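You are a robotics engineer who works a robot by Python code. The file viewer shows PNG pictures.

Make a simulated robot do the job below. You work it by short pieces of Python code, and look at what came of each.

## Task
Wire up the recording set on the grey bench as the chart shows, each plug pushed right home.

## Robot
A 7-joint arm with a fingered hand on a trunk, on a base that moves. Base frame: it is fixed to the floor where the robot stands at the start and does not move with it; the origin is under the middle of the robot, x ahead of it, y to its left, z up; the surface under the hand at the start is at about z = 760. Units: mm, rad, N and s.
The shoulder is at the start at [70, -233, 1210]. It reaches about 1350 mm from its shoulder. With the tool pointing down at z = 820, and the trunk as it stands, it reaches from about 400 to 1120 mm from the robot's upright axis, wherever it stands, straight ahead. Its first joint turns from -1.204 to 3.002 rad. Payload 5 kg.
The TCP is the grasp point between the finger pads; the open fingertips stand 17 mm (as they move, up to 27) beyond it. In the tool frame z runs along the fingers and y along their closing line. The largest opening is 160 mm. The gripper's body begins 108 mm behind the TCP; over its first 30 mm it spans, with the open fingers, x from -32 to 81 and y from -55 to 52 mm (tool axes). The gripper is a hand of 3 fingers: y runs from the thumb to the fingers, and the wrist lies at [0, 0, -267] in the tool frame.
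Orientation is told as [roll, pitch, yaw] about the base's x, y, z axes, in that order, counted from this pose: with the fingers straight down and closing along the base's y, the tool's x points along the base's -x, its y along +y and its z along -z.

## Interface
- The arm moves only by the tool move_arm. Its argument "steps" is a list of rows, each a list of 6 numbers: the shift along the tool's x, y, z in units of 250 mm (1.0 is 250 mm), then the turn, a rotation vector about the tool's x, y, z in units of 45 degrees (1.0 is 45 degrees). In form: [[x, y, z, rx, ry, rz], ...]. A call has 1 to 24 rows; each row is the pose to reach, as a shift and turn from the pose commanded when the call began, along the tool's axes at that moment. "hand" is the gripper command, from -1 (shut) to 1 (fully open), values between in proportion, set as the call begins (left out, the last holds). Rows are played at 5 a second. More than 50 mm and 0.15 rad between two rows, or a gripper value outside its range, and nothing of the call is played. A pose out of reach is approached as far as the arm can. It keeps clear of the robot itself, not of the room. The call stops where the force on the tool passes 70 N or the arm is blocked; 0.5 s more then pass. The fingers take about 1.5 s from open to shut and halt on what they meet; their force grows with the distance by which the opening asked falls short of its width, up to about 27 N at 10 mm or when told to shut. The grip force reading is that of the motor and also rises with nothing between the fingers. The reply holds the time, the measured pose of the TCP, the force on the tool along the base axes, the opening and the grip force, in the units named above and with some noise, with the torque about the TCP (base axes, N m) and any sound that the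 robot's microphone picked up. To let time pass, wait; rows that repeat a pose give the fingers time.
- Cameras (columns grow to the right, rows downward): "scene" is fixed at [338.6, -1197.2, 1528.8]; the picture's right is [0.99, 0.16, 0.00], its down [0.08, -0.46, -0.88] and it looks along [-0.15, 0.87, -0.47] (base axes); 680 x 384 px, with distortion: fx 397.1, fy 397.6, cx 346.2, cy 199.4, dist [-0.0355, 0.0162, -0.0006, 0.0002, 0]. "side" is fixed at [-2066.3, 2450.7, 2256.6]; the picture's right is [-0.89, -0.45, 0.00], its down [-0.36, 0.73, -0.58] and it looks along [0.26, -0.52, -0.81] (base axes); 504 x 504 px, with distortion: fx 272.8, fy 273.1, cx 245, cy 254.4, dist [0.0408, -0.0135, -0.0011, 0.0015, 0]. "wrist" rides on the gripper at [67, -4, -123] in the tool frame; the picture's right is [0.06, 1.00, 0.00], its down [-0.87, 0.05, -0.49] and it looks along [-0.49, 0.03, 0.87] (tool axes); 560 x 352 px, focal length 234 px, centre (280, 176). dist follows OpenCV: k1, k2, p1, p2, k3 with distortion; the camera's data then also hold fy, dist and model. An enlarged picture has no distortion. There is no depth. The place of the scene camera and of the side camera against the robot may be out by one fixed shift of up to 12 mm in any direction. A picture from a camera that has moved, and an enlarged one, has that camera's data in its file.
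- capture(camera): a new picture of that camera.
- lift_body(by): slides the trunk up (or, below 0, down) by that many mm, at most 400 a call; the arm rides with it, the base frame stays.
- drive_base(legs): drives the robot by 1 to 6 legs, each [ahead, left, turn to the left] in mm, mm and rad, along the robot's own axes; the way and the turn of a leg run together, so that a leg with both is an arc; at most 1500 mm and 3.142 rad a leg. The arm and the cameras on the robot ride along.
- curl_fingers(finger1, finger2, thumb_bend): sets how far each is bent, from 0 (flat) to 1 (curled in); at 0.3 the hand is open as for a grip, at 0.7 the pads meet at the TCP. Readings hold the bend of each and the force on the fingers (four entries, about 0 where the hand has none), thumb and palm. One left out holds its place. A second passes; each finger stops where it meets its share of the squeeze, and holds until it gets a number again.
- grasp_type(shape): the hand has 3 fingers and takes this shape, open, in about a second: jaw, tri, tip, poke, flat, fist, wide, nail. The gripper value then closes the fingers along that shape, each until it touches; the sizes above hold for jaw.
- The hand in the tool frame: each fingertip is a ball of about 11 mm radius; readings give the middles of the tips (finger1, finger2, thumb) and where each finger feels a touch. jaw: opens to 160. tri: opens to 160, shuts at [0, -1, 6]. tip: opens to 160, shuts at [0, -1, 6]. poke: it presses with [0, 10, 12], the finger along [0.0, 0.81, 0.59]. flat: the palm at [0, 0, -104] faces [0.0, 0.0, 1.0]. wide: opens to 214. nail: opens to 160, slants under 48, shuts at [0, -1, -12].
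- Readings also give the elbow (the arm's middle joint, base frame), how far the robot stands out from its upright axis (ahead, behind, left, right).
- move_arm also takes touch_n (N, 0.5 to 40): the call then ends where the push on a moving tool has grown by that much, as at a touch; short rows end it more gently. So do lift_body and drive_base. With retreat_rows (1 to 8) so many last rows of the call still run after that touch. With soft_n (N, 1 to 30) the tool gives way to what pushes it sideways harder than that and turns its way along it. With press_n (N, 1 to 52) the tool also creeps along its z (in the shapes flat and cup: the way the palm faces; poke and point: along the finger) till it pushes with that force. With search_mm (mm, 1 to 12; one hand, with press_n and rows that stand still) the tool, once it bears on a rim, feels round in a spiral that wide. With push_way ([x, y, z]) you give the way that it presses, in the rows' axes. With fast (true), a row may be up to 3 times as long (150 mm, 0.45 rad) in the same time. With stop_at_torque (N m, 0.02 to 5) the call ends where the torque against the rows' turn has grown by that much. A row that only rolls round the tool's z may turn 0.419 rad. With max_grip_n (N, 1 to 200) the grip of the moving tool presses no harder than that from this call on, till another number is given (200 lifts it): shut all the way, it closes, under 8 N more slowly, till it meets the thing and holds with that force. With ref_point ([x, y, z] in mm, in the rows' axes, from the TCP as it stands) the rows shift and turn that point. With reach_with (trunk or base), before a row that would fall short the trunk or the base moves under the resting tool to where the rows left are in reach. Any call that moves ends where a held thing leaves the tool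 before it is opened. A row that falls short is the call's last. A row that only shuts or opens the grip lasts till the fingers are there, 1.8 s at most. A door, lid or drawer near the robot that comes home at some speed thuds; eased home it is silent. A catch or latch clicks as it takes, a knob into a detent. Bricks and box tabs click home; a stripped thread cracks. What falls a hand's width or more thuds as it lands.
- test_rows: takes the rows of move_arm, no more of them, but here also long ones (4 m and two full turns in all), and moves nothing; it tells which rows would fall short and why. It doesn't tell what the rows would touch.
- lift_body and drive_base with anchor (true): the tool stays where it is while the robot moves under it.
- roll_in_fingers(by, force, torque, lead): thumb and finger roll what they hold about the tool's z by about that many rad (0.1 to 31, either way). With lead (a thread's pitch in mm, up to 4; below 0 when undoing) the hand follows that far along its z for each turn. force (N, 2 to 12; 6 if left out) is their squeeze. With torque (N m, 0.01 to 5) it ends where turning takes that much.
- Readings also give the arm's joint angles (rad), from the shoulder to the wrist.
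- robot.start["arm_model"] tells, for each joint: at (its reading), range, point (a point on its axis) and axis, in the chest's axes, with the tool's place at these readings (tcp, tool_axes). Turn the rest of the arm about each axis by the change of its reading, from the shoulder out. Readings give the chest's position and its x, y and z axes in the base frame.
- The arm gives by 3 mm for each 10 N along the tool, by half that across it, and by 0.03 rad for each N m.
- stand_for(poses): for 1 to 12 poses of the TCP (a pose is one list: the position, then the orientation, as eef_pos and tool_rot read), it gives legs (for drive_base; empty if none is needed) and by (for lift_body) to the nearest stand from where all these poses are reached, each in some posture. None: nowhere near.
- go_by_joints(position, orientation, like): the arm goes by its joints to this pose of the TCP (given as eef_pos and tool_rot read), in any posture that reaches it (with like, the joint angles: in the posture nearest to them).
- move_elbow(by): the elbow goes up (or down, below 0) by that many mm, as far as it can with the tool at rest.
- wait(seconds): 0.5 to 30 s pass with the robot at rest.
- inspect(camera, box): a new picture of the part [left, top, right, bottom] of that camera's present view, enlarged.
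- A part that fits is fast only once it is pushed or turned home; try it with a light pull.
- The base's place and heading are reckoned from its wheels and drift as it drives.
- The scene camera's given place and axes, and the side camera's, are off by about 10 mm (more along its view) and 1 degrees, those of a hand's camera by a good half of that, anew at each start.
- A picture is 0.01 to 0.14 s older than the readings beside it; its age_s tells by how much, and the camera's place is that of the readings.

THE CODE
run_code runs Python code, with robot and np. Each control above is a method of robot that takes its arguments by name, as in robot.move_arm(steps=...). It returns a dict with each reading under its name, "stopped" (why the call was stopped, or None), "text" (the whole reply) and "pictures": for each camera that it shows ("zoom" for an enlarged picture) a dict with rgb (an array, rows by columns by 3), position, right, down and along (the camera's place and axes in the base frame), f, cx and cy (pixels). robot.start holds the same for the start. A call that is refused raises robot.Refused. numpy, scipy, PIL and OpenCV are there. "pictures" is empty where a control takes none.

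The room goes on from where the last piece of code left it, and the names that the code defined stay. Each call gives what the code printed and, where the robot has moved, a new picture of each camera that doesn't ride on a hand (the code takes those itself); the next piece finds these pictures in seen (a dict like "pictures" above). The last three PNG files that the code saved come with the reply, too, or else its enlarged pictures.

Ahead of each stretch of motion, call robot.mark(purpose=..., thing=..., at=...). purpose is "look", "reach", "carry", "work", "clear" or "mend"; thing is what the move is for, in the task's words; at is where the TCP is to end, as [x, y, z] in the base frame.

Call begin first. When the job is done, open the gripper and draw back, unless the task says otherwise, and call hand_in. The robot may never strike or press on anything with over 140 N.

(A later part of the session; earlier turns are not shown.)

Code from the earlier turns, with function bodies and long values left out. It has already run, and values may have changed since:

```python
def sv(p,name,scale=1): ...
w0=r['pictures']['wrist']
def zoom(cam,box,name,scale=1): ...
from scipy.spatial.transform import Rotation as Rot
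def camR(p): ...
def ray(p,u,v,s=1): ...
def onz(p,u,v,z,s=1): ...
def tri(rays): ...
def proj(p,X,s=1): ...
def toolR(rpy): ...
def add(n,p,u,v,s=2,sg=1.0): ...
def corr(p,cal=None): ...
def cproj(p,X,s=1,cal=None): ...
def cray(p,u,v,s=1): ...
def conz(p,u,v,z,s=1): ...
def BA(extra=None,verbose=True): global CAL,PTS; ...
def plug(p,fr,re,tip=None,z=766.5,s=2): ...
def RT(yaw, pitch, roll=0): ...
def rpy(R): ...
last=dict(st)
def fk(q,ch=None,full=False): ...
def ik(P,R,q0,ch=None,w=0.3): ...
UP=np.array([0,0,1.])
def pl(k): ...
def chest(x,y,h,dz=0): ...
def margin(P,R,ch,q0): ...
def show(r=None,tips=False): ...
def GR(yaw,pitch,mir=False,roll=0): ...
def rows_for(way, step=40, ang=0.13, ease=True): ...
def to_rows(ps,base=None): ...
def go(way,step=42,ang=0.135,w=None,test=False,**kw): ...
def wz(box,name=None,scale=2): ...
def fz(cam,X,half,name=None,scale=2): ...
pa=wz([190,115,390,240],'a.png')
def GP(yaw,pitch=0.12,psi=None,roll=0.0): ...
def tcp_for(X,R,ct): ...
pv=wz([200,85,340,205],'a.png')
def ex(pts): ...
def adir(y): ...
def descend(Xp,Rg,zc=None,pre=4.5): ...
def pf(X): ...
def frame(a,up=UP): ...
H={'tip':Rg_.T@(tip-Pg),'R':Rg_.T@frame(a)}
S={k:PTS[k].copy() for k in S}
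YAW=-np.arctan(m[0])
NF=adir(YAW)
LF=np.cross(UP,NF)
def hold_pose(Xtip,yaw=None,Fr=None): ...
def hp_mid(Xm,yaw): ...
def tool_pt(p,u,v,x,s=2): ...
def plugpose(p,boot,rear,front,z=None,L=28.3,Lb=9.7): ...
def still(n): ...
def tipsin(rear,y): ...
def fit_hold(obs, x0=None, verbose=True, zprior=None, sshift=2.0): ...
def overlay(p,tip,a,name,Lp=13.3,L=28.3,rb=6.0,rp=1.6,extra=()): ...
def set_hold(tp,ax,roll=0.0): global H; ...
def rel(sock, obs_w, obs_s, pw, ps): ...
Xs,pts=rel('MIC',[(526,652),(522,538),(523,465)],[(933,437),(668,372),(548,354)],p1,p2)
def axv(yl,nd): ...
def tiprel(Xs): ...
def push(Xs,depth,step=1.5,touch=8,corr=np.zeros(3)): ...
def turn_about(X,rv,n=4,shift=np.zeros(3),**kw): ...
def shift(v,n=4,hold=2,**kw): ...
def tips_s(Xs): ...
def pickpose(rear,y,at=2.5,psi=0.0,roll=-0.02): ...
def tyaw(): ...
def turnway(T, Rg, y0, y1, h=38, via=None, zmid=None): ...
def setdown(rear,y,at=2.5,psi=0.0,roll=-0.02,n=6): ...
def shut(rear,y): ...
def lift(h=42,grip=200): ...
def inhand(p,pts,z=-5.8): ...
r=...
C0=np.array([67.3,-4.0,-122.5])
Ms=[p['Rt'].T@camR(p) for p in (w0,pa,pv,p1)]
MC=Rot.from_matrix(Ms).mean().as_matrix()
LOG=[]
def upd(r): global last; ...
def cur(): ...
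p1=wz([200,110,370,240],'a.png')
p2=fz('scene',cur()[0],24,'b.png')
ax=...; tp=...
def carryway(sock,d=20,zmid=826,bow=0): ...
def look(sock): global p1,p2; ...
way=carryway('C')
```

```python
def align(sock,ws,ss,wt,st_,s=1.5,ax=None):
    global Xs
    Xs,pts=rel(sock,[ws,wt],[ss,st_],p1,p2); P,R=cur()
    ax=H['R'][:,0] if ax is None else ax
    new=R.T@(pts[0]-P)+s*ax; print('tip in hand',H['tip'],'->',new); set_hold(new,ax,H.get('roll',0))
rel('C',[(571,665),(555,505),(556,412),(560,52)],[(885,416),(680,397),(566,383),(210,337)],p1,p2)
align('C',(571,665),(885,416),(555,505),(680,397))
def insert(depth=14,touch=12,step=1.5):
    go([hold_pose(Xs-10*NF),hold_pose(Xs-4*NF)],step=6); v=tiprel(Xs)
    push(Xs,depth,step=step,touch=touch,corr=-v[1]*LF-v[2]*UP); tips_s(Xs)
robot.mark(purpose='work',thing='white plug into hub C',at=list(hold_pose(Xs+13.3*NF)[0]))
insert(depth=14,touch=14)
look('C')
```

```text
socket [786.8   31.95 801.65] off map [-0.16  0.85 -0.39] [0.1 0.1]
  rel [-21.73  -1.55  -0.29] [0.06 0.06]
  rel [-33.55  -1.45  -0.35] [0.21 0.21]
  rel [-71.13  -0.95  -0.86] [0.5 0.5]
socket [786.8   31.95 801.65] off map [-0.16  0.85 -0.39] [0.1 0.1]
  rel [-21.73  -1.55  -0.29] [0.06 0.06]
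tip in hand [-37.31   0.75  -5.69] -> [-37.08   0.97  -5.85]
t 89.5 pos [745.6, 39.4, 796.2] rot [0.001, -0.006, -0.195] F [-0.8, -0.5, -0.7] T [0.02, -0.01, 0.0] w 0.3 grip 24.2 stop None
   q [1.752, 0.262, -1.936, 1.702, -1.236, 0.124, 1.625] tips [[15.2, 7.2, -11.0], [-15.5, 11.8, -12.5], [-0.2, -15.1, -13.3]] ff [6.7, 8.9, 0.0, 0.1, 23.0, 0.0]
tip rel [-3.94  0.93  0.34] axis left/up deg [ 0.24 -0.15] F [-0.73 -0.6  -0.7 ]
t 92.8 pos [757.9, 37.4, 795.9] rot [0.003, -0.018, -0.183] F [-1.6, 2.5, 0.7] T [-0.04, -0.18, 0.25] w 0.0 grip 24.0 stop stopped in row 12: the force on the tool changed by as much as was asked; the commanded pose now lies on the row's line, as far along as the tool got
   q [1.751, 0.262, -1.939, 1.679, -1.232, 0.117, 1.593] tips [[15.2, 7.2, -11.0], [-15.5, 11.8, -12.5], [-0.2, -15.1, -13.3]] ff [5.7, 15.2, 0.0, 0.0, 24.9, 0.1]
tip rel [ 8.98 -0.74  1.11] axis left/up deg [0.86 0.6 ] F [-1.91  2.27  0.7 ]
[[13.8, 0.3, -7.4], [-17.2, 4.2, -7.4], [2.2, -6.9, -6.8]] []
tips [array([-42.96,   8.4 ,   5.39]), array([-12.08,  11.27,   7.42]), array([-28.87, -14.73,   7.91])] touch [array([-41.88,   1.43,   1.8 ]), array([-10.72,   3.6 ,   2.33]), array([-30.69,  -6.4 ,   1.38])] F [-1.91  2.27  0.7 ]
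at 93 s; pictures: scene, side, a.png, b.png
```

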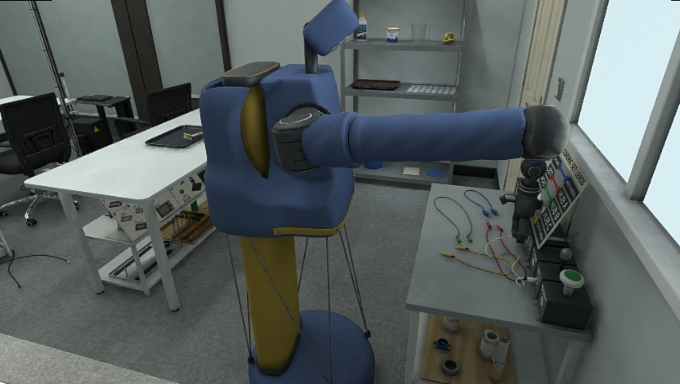

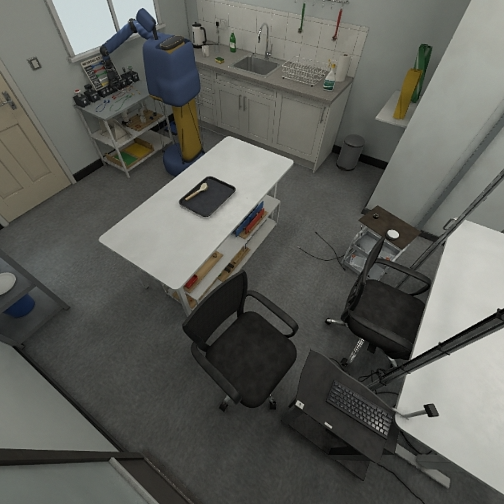

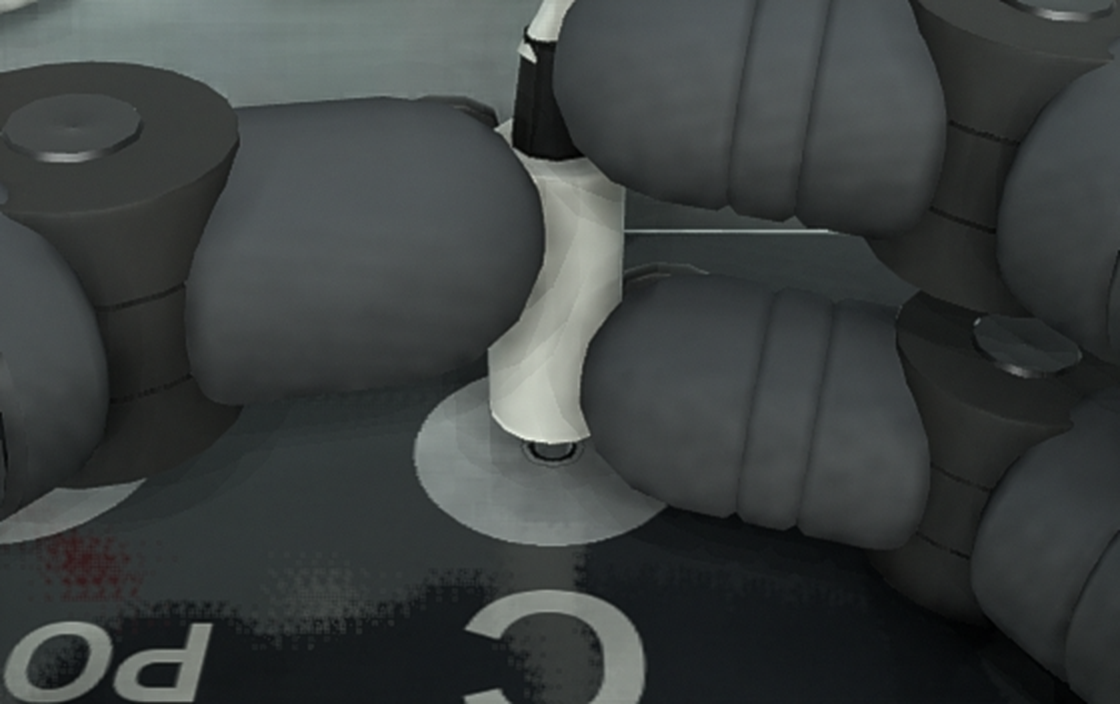

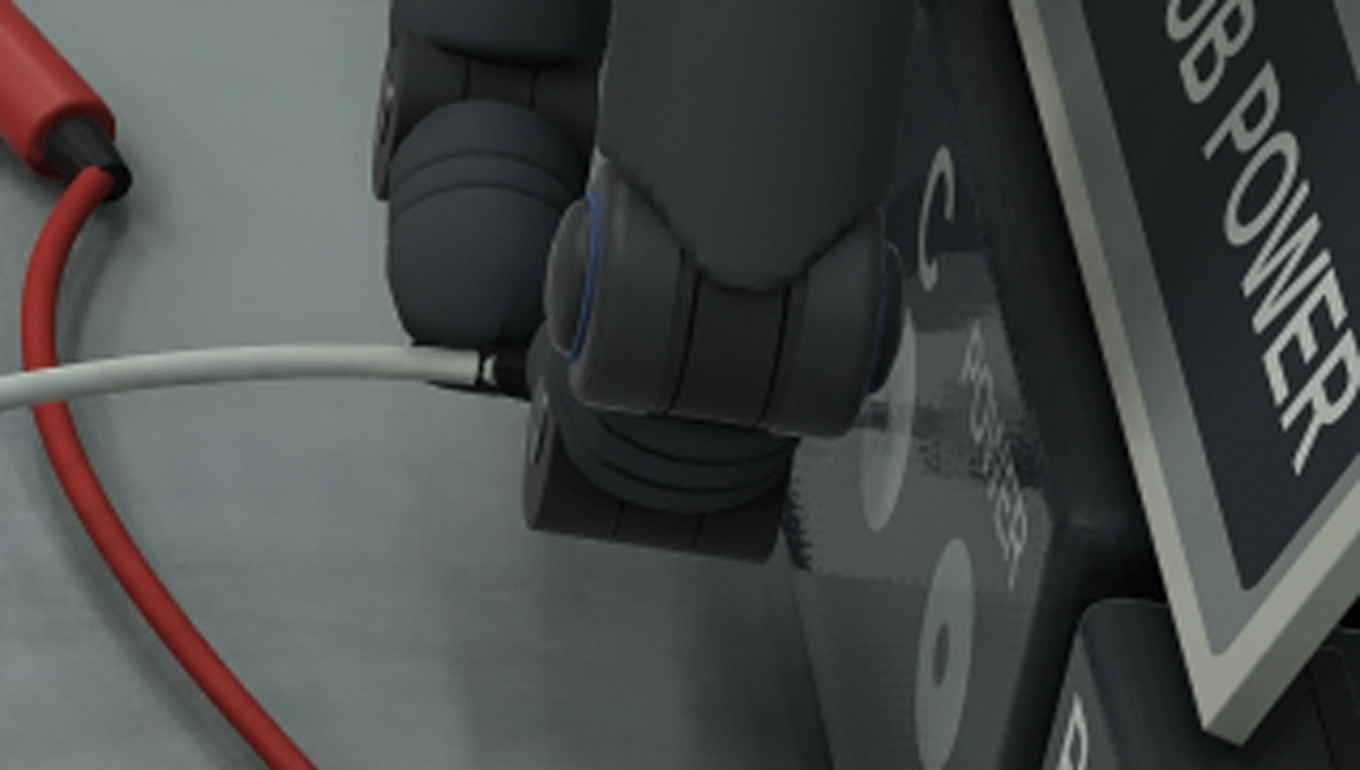

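```python
def heard(r): return [l_ for l_ in r['text'].split('\n') if 'heard' in l_]
def regrip(gap,L=28.3,w=15,roll=0.0,pitch=0.1,dz=-6.9,dl=0.0,da=1.5,psi=0.03):
    Rn=GP(YAW,pitch,psi=psi,roll=roll)
    X=Xs-(L+gap)*NF; T=X+da*NF+Rot.from_rotvec(NF*roll).as_matrix()@(dz*UP+dl*LF)
    P,R=cur(); ps=[(P,R)]*2+rows_for([(T,Rn)],step=2.5,ang=0.05)
    upd(robot.move_arm(steps=to_rows(ps),hand=w/80-1)); show(); tips_s(Xs)
    P,R=cur()
    upd(robot.move_arm(steps=to_rows([(T,Rn)]*3),hand=-1,max_grip_n=200)); show(); tips_s(Xs)
def home(gap,extra=9):
    n=int(np.ceil((gap+extra)/1.6)); r=shift((gap+extra)*NF,n=n,hold=1,touch_n=36); tips_s(Xs); return r
regrip(4.6)
r=home(4.6); look('C')
```

```text
t 95.3 pos [755.8, 35.8, 793.3] rot [-0.001, -0.087, -0.116] F [0.8, 0.8, 0.1] T [0.0, -0.01, -0.01] w 15.9 grip 0.0 stop None
   q [1.761, 0.264, -1.951, 1.733, -1.216, 0.035, 1.573] tips [[14.4, 17.8, -12.3], [-15.4, 18.9, -12.2], [-0.2, -20.6, -13.4]] ff [0.2, 0.1, 0.0, 0.0, 0.0, 0.0]
tips [array([-47.75,  17.24,   3.87]), array([-18.07,  18.73,   6.34]), array([-32.8 , -20.97,   6.21])] touch [] F [0.69 0.9  0.1 ]
t 96.4 pos [755.7, 36.7, 794.6] rot [-0.008, -0.102, -0.094] F [0.4, 1.3, 0.9] T [-0.02, 0.01, -0.03] w 3.8 grip 5.3 stop None
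   q [1.765, 0.26, -1.957, 1.738, -1.218, 0.021, 1.559] tips [[14.6, 7.9, -10.1], [-15.1, 12.1, -11.3], [-0.3, -19.0, -12.2]] ff [0.4, 0.0, 0.1, 0.0, 1.1, 0.0]
tips [array([-45.95,   8.12,   1.78]), array([-16.7 ,  13.44,   5.95]), array([-30.36, -18.19,   5.65])] touch [None, None, array([-30.8 ,  -8.34,   1.32])] F [0.23 1.34 0.9 ]
t 98.5 pos [761.5, 38.1, 794.0] rot [-0.007, -0.101, -0.089] F [-22.3, 3.9, 3.9] T [-0.05, -0.15, -0.01] w 2.5 grip 5.1 stop None
   q [1.761, 0.257, -1.957, 1.716, -1.216, 0.03, 1.538] tips [[14.4, 7.2, -10.9], [-14.8, 10.6, -11.3], [0.6, -16.5, -13.9]] ff [18.2, 4.5, 0.0, 0.0, 7.1, 0.0]
[]
tips [array([-40.53,   7.89,   2.24]), array([-11.67,  12.42,   5.54]), array([-26.21, -15.24,   6.83])] touch [array([-35.7 ,   0.39,  -5.87]), array([-11.29,   3.49,   1.2 ]), array([-25.19,  -6.26,   0.25])] F [-22.62   1.     3.9 ]
at 99 s; pictures: scene, side, a.png, b.png
```

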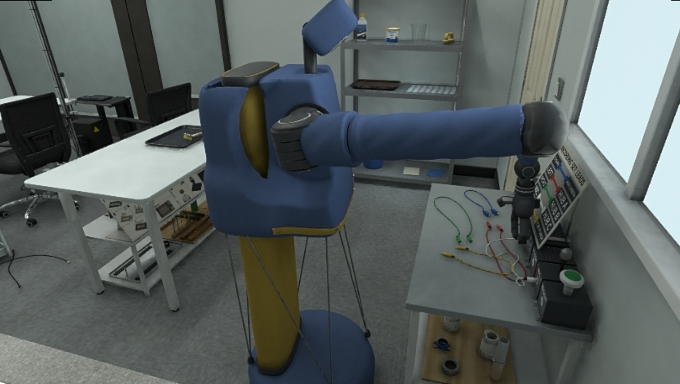

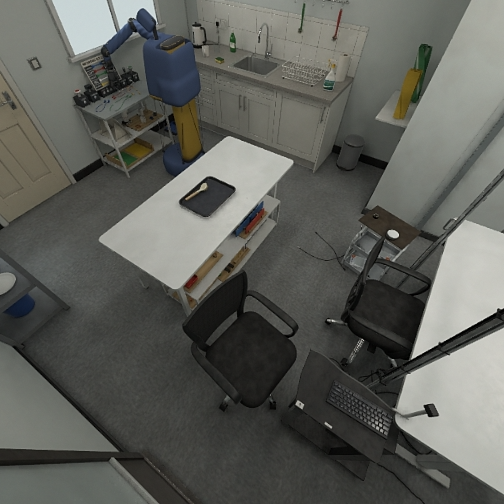

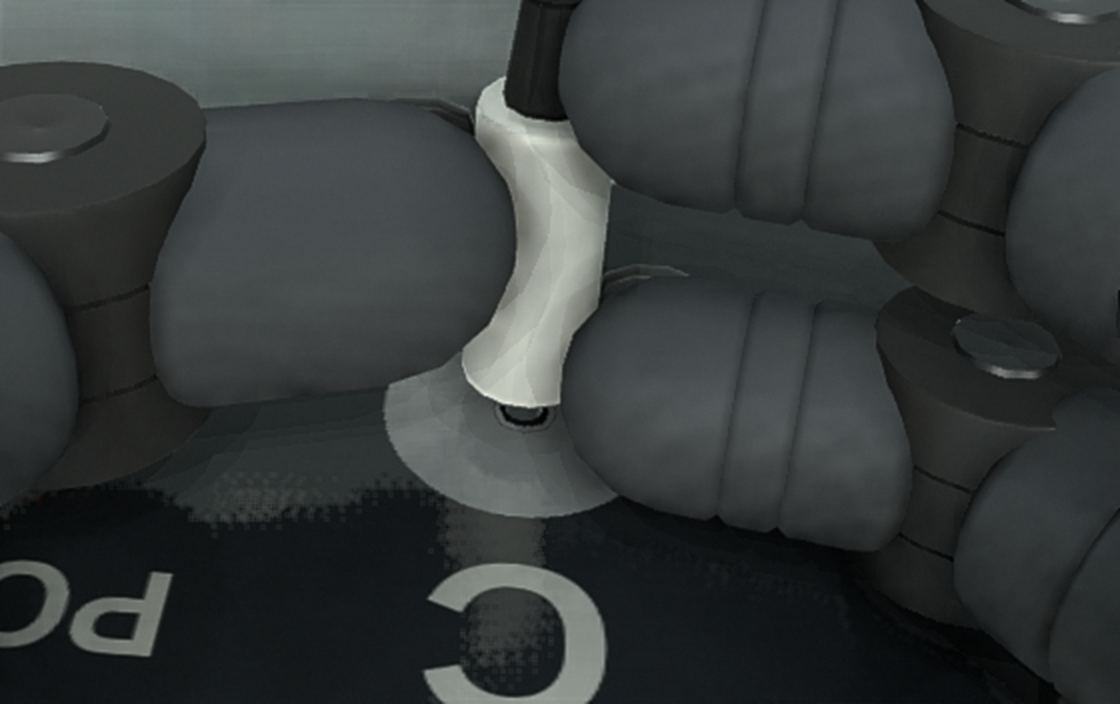

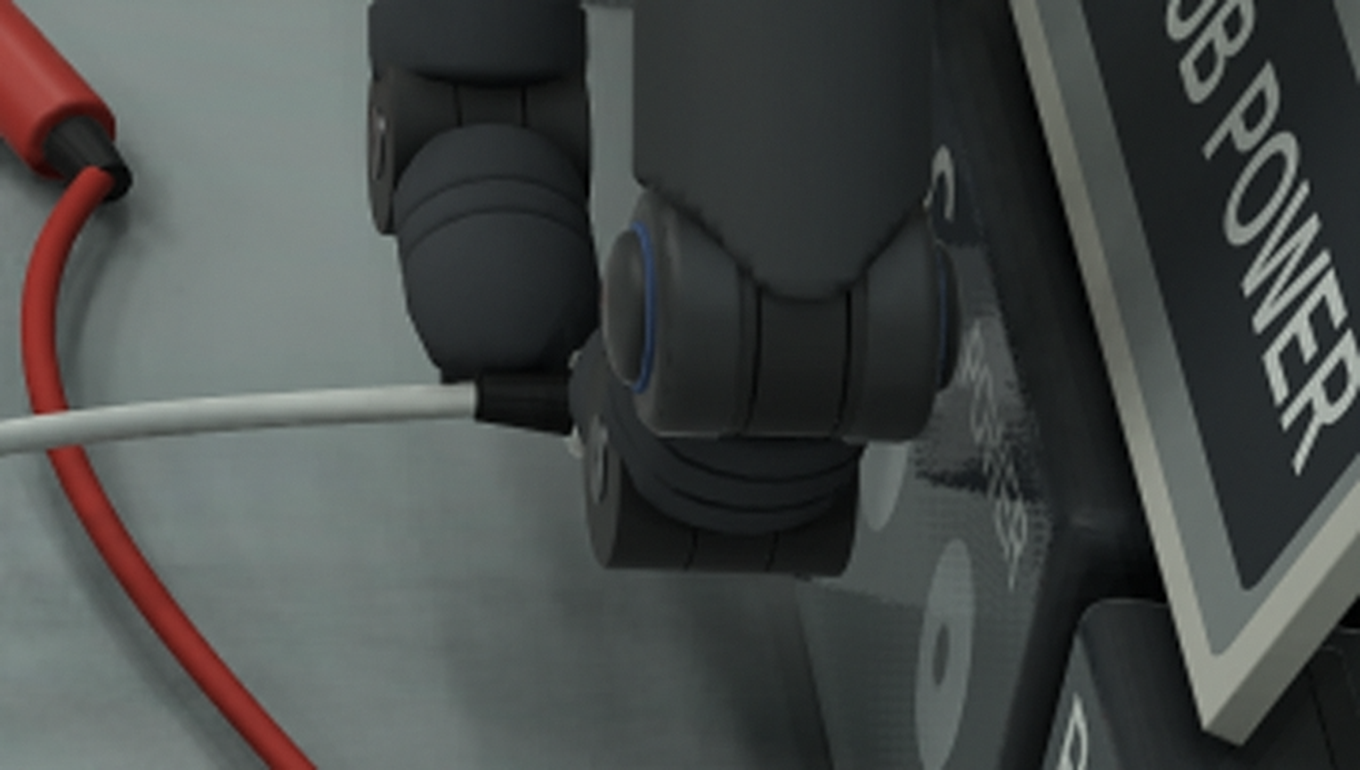

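```python
robot.mark(purpose='mend',thing='white plug in hub C',at=list(Xs-27*NF-10*UP))
P,R=cur()
upd(robot.move_arm(steps=to_rows([(P-4*NF,R),(P-6.5*NF,R),(P-6.5*NF,R)]),hand=16/80-1)); show(); tips_s(Xs)
gap=5.0; Rn=GP(YAW,0.1,psi=0.03); T=Xs-(28.3+gap-1.0)*NF-11.5*UP+0.3*LF
go([(T,Rn)],step=3); tips_s(Xs)
look('C'); sv(p1,'c.png',2)
upd(robot.move_arm(steps=to_rows([(T,Rn)]*7),hand=-1,max_grip_n=200)); show(); tips_s(Xs)
look('C')
```

```text
t 99.6 pos [763.6, 35.4, 793.8] rot [-0.008, -0.104, -0.092] F [-1.2, -0.8, 0.0] T [-0.01, 0.02, 0.02] w 16.6 grip 0.0 stop None
   q [1.759, 0.26, -1.955, 1.723, -1.218, 0.023, 1.543] tips [[15.4, 19.8, -10.7], [-15.1, 20.2, -12.1], [-0.4, -20.3, -12.6]] ff [0.0, 1.4, 0.0, 0.1, 0.0, 0.1]
tips [array([-40.57,  16.94,  -0.22]), array([-10.41,  18.4 ,   4.36]), array([-23.68, -22.58,   3.57])] touch [None, array([-0.65, 18.04,  4.49]), None] F [-1.09 -0.95  0.  ]
t 100.8 pos [755.8, 37.8, 791.6] rot [-0.001, -0.101, -0.099] F [-0.3, -0.4, 0.0] T [0.04, 0.0, 0.0] w 16.6 grip 0.0 stop None
   q [1.756, 0.262, -1.95, 1.738, -1.218, 0.016, 1.562] tips [[15.5, 18.7, -11.7], [-15.2, 18.8, -11.6], [-0.4, -20.3, -12.6]] ff [0.1, 0.0, 0.0, 0.1, 0.1, 0.1]
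tips [array([-48.43,  19.39,  -0.83]), array([-17.89,  20.51,   2.16]), array([-31.42, -19.06,   1.81])] touch [] F [-0.25 -0.44  0.  ]
t 102.3 pos [754.4, 38.4, 791.1] rot [-0.001, -0.101, -0.099] F [-0.3, 1.7, 1.5] T [0.0, -0.04, 0.07] w 2.2 grip 27.2 stop None
   q [1.756, 0.262, -1.95, 1.742, -1.22, 0.014, 1.564] tips [[14.7, 7.0, -11.3], [-15.4, 10.6, -12.5], [0.6, -17.0, -13.6]] ff [2.8, 12.4, 0.0, 0.0, 20.1, 0.0]
tips [array([-47.88,   8.51,   0.08]), array([-18.2 ,  13.09,   4.33]), array([-33.31, -15.02,   3.86])] touch [array([-42.52,   1.28,   0.12]), array([-17.92,   4.79,   2.34]), array([-32.49,  -7.1 ,   1.14])] F [-0.52  1.65  1.5 ]
at 102 s; pictures: scene, side, c.png, a.png, b.png
```

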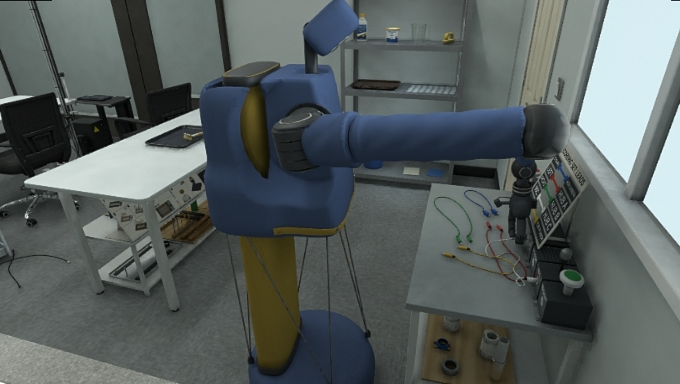

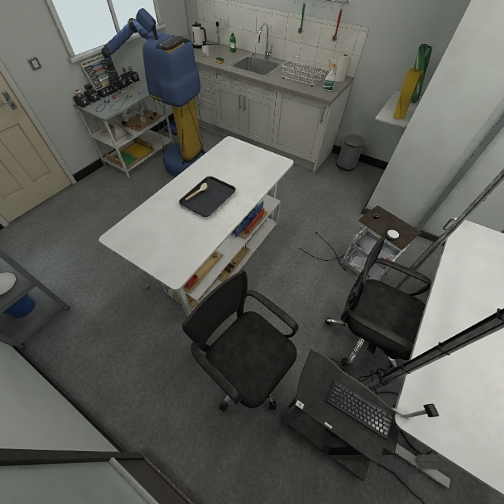

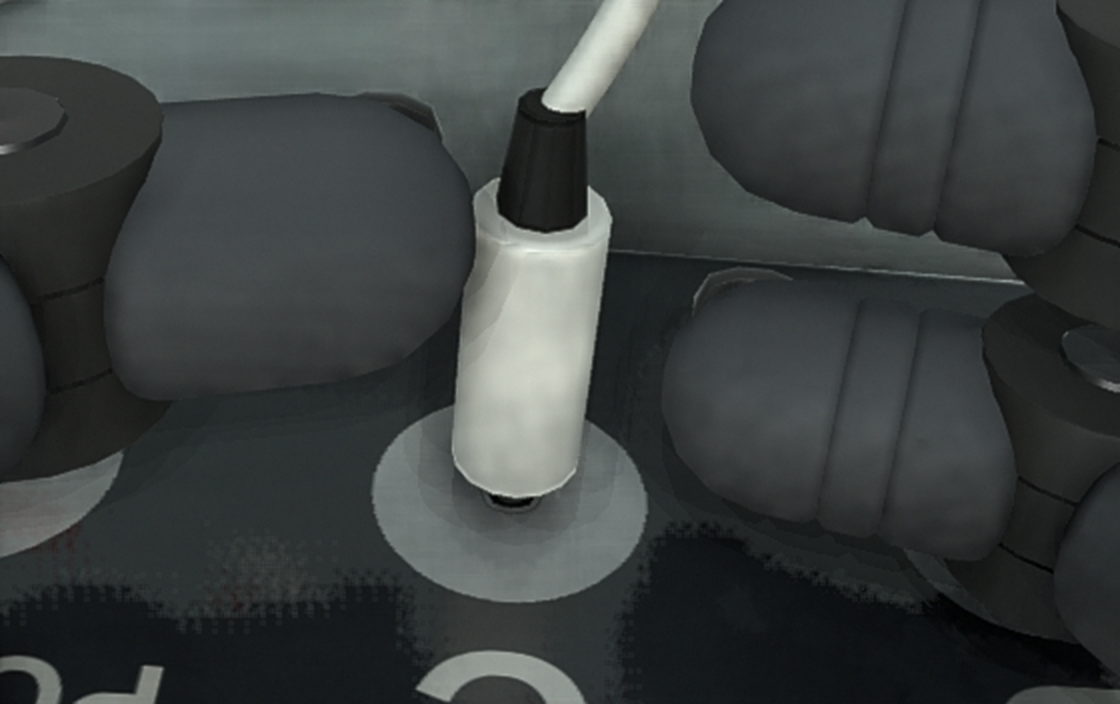

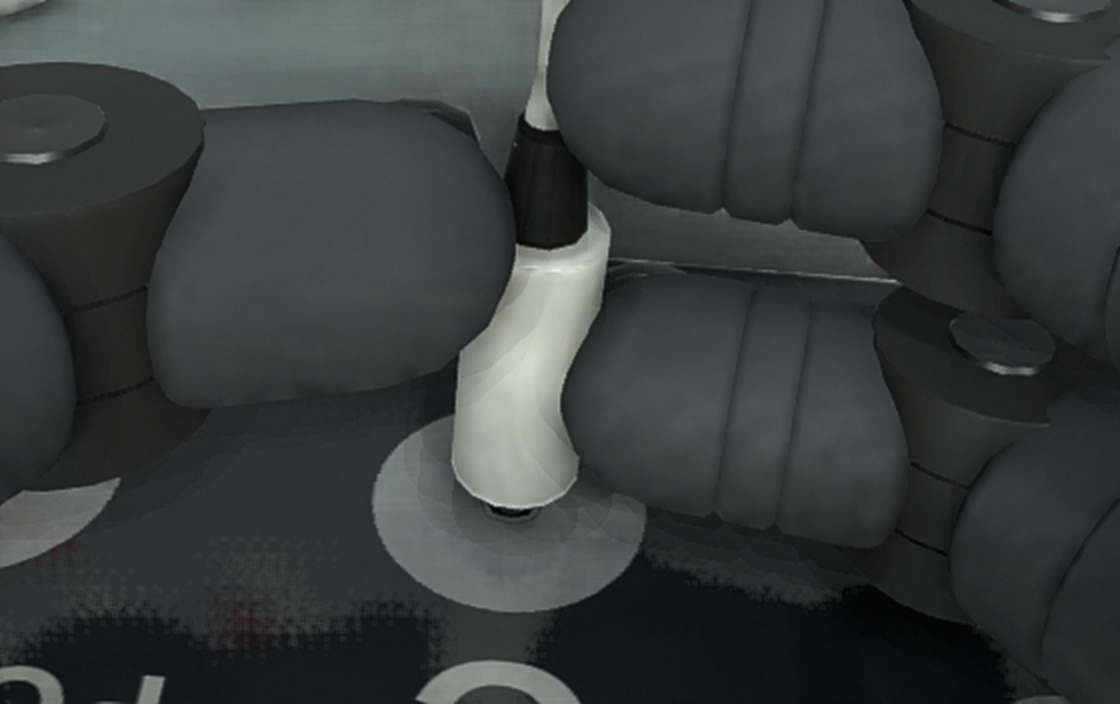

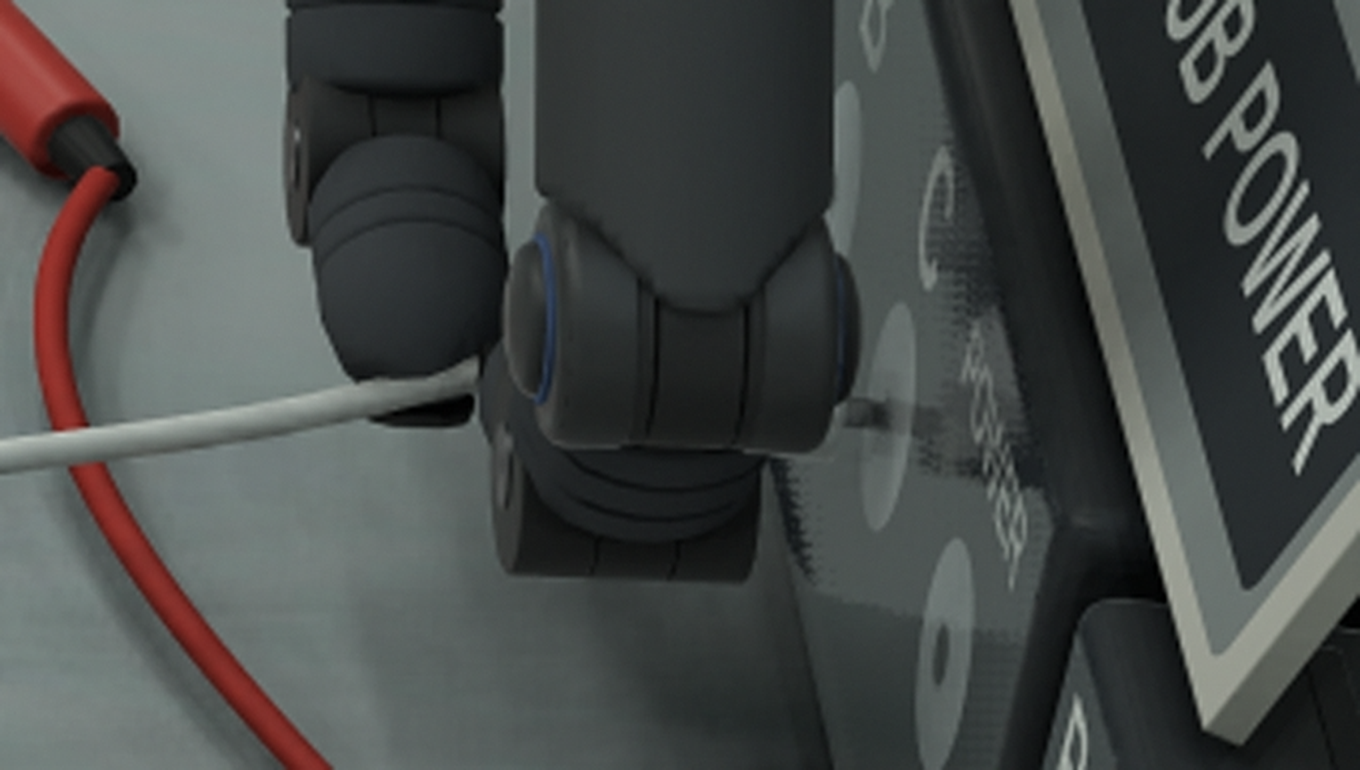

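```python
r=shift(14.5*NF+0.5*LF+0.5*UP,n=9,hold=1,touch_n=38); tips_s(Xs); look('C')
```

```text
t 104.6 pos [760.2, 38.8, 791.4] rot [-0.003, -0.102, -0.101] F [-27.7, 2.9, 3.7] T [-0.05, -0.26, -0.02] w 1.0 grip 27.3 stop None
   q [1.759, 0.257, -1.96, 1.721, -1.21, 0.024, 1.555] tips [[14.7, 7.0, -11.3], [-15.1, 9.1, -11.1], [0.6, -17.0, -13.6]] ff [10.2, 13.3, 0.1, 0.1, 27.4, 0.0]
['heard: snap']
tips [array([-41.74,   9.96,   0.05]), array([-12.14,  12.88,   2.87]), array([-27.29, -13.64,   3.84])] touch [array([-37.88,   2.36,  -0.16]), array([-12.05,   5.78,   0.97]), array([-26.43,  -5.72,   1.21])] F [-27.84  -0.68   3.7 ]
at 105 s; pictures: scene, side, a.png, b.png
```

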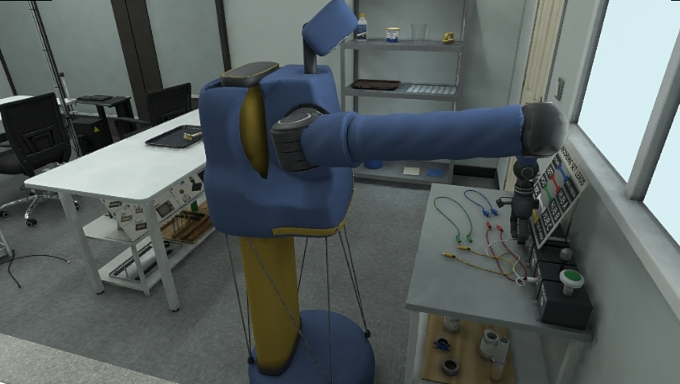

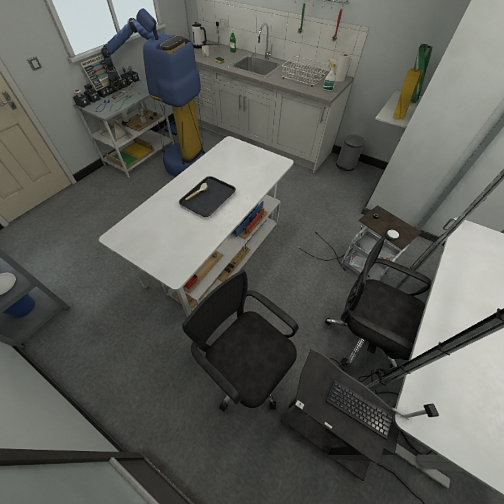

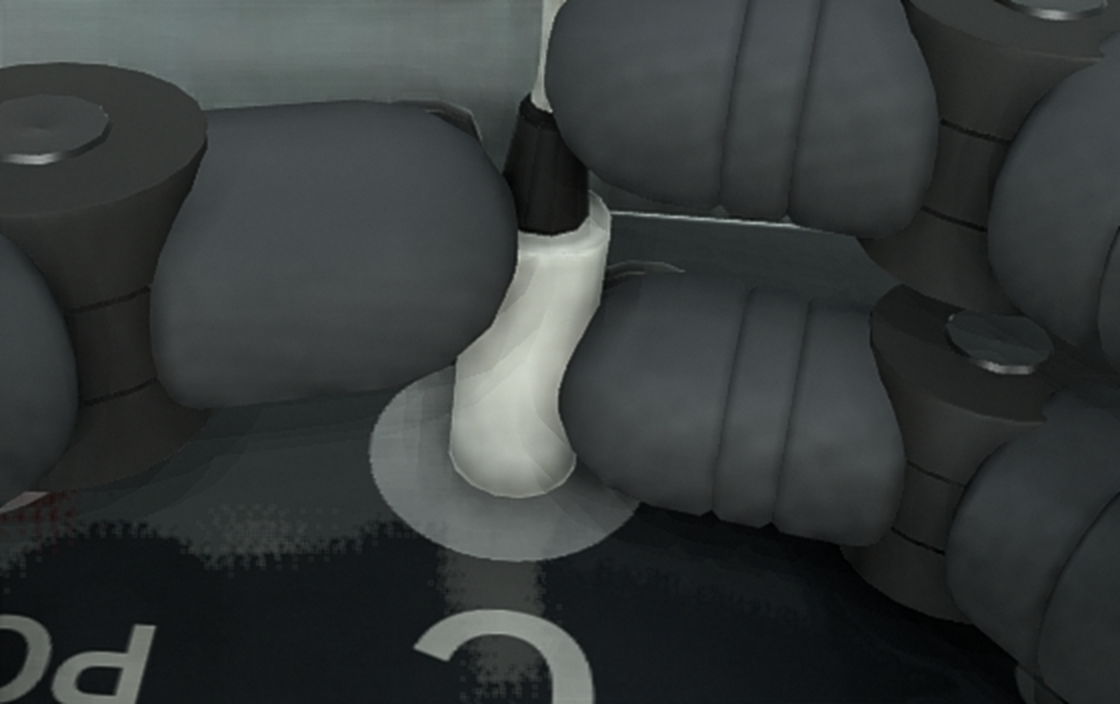

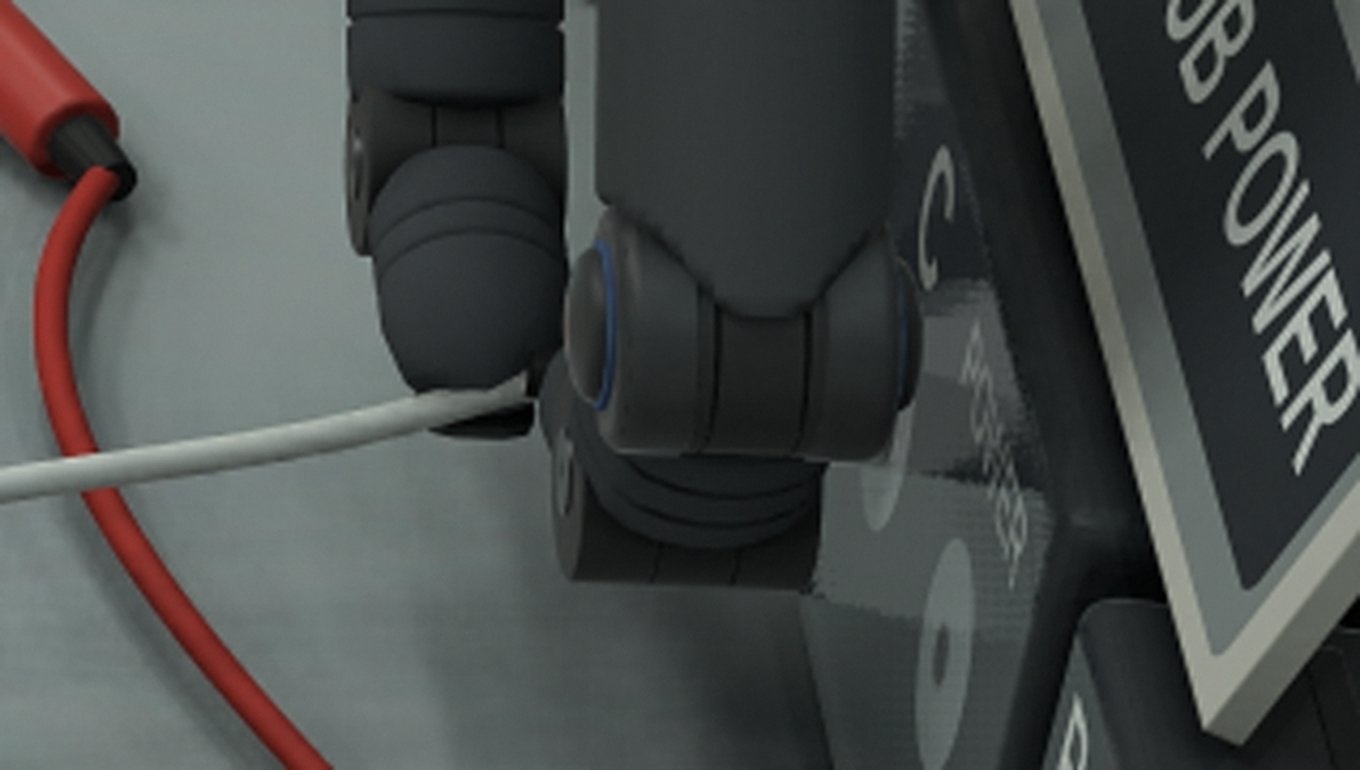

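```python
def upd(r):
    global last
    last=dict(r); p=robot.capture(camera='wrist')['pictures']['wrist']
    R=Rot.from_matrix(camR(p)).as_matrix()@MC.T; P=np.array(p['position'])-R@C0
    Re=toolR(r['tool_rot']); LOG.append((R.T@(np.array(r['eef_pos'])-P),Rot.from_matrix(R.T@Re).as_rotvec()))
    last['R']=Rot.from_matrix([R,Re]).mean().as_matrix(); last['P']=(P+np.array(r['eef_pos']))/2; last['cam']=p; return r
def wz(box,name=None,scale=2):
    r=robot.inspect(camera='wrist',box=[int(b) for b in box]) if box is not None else robot.capture(camera='wrist')
    p=r['pictures']['zoom' if box is not None else 'wrist']; p['cam']='wrist'; P,R=cur(); p['Pt'],p['Rt']=P,R
    p['position']=P+R@C0; p['right'],p['down'],p['along']=(R@MC).T   # keep the picture rigid with the hand
    if name: sv(p,name,scale)
    return p
L_=np.array([l_[0] for l_ in LOG]); print(len(L_),L_.mean(0),L_.std(0),np.array([l_[1] for l_ in LOG]).mean(0)*1000,np.array([l_[1] for l_ in LOG]).std(0)*1000)
def pull_release(w=22,pull=4.0):
    F=-(np.array(last['wrist_force'])@NF); d=0.305*F+0.45*pull
    r=shift(-d*NF,n=3,hold=1); tips_s(Xs)
    P,R=cur()
    robot.mark(purpose='clear',thing='plug in its socket',at=list(P-25*NF+[0,0,50]))
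    upd(robot.move_arm(steps=to_rows([(P+1.0*NF,R)]*3),hand=w/80-1)); show()
pull_release()
q1=fz('scene',[530,-20,765],26,'a.png')
```

```text
14 [0.74 0.49 0.03] [0.79 0.87 0.82] [-0.77 -0.61  0.64] [1.37 0.85 1.59]
t 105.7 pos [759.1, 38.0, 792.6] rot [-0.003, -0.098, -0.101] F [2.4, 0.6, 1.8] T [-0.01, -0.02, 0.12] w 0.4 grip 27.2 stop None
   q [1.761, 0.258, -1.955, 1.728, -1.215, 0.028, 1.56] tips [[15.2, 5.6, -11.1], [-15.7, 10.3, -11.1], [0.6, -17.0, -13.6]] ff [5.5, 13.8, 0.0, 0.0, 23.6, 0.0]
[]
tips [array([-44.32,   7.27,   0.38]), array([-13.7 ,  12.81,   3.37]), array([-29.42, -14.92,   4.33])] touch [array([-38.62,   2.53,   1.03]), array([-14.05,   4.09,   1.12]), array([-28.23,  -6.6 ,   1.14])] F [2.3 0.9 1.8]
t 106.7 pos [759.6, 38.7, 791.4] rot [-0.002, -0.096, -0.104] F [0.0, 0.4, 0.5] T [0.0, -0.01, 0.0] w 22.1 grip 0.1 stop None
   q [1.759, 0.257, -1.955, 1.724, -1.215, 0.03, 1.559] tips [[15.4, 21.9, -12.2], [-15.3, 22.2, -12.0], [0.2, -23.9, -12.9]] ff [0.0, 0.0, 0.0, 0.0, 0.0, 0.0]
at 107 s; pictures: scene, side, a.png
```

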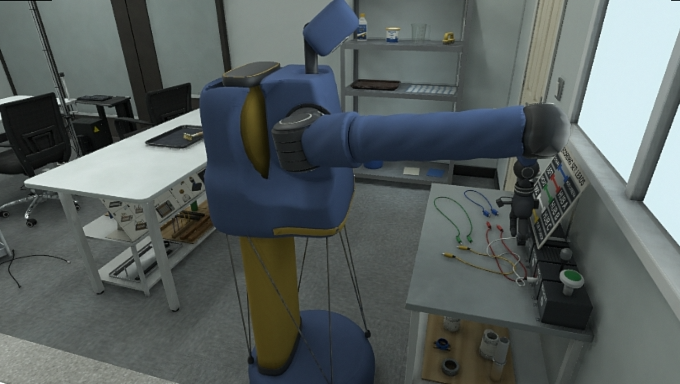

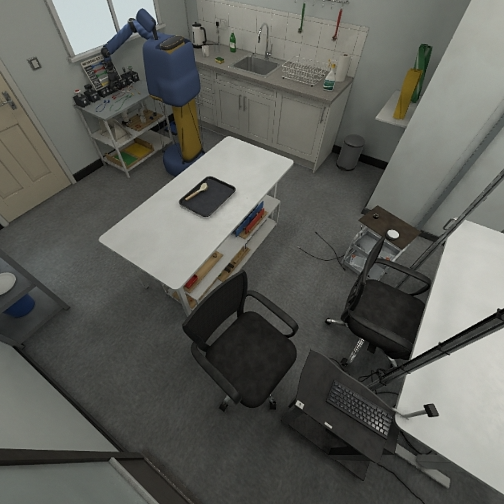

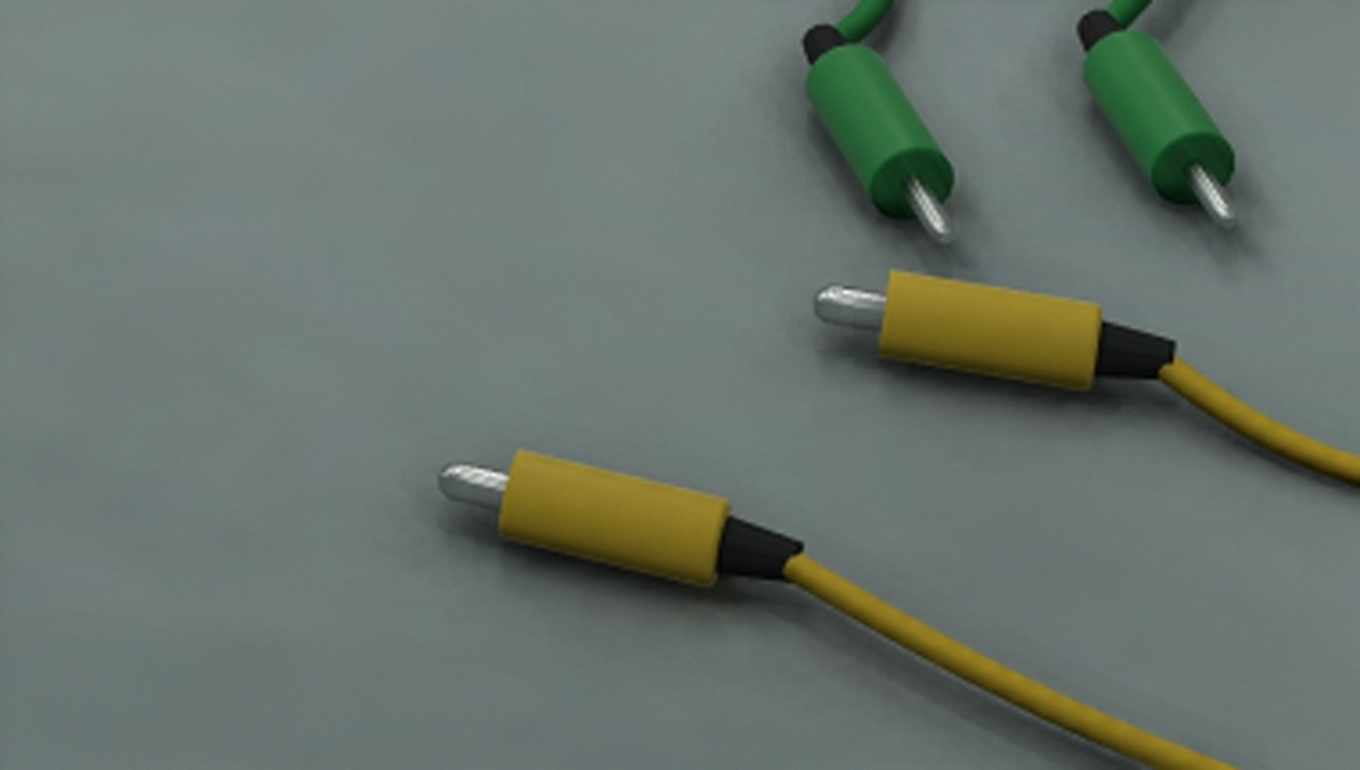

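```python
ZY=765.1
rear,y=plugpose(q1,(796,562),(721,543),(509,494),z=ZY); y%=2*np.pi
r1_,y1_=plugpose(q1,(1170,358),(1095,347),(885,314),z=ZY)
print('dia',np.linalg.norm(conz(q1,893,270,ZY,2)-conz(q1,880,357,ZY,2))*np.sin(np.radians(33)),'pin',np.linalg.norm(conz(q1,814,304,ZY,2)-conz(q1,885,314,ZY,2)))
a=adir(y); l=np.cross(UP,a); d=r1_+37*adir(y1_)-rear; print('y1 tip along/left',d@a,d@l)
T,Rg=pickpose(rear,y,at=0)
P,R=cur()
way=[(P-5*NF+[0,0,22],R),(P-35*NF+[0,0,55],GP(0.1,0.05,psi=0)),(0.5*(P+T)+[0,0,65],GP(1.4,0,psi=0)),(T+[10,0,55],GP(2.5,0,psi=0)),(T+[0,0,36],Rg)]
robot.mark(purpose='reach',thing='yellow lead plug',at=list(T))
go(way)
p1=wz([180,90,380,230],'a.png'); q2=fz('scene',S['C']-20*NF,18,'b.png')
```

```text
rear [529.71 -54.55 765.1 ] yaw 163.9 boot 9.8 body 27.8
rear [584.25  -0.08 765.1 ] yaw 171.7 boot 9.8 body 27.7
dia 12.171726989091905 pin 9.41476323442366
y1 tip along/left -0.6745482981906114 -62.42584059426839
t 111.8 pos [529.4, -56.2, 795.1] rot [-0.019, 0.001, 2.869] F [0.5, 0.0, -0.3] T [0.02, 0.0, -0.04] w 22.7 grip 0.0 stop None
   q [1.937, 0.391, -2.154, 2.295, -1.012, -0.028, -1.068] tips [[15.4, 21.9, -12.2], [-15.3, 22.2, -12.0], [0.4, -23.0, -12.3]] ff [0.1, 0.0, 0.1, 0.0, 0.0, 0.1]
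at 112 s; pictures: scene, side, a.png, b.png
```

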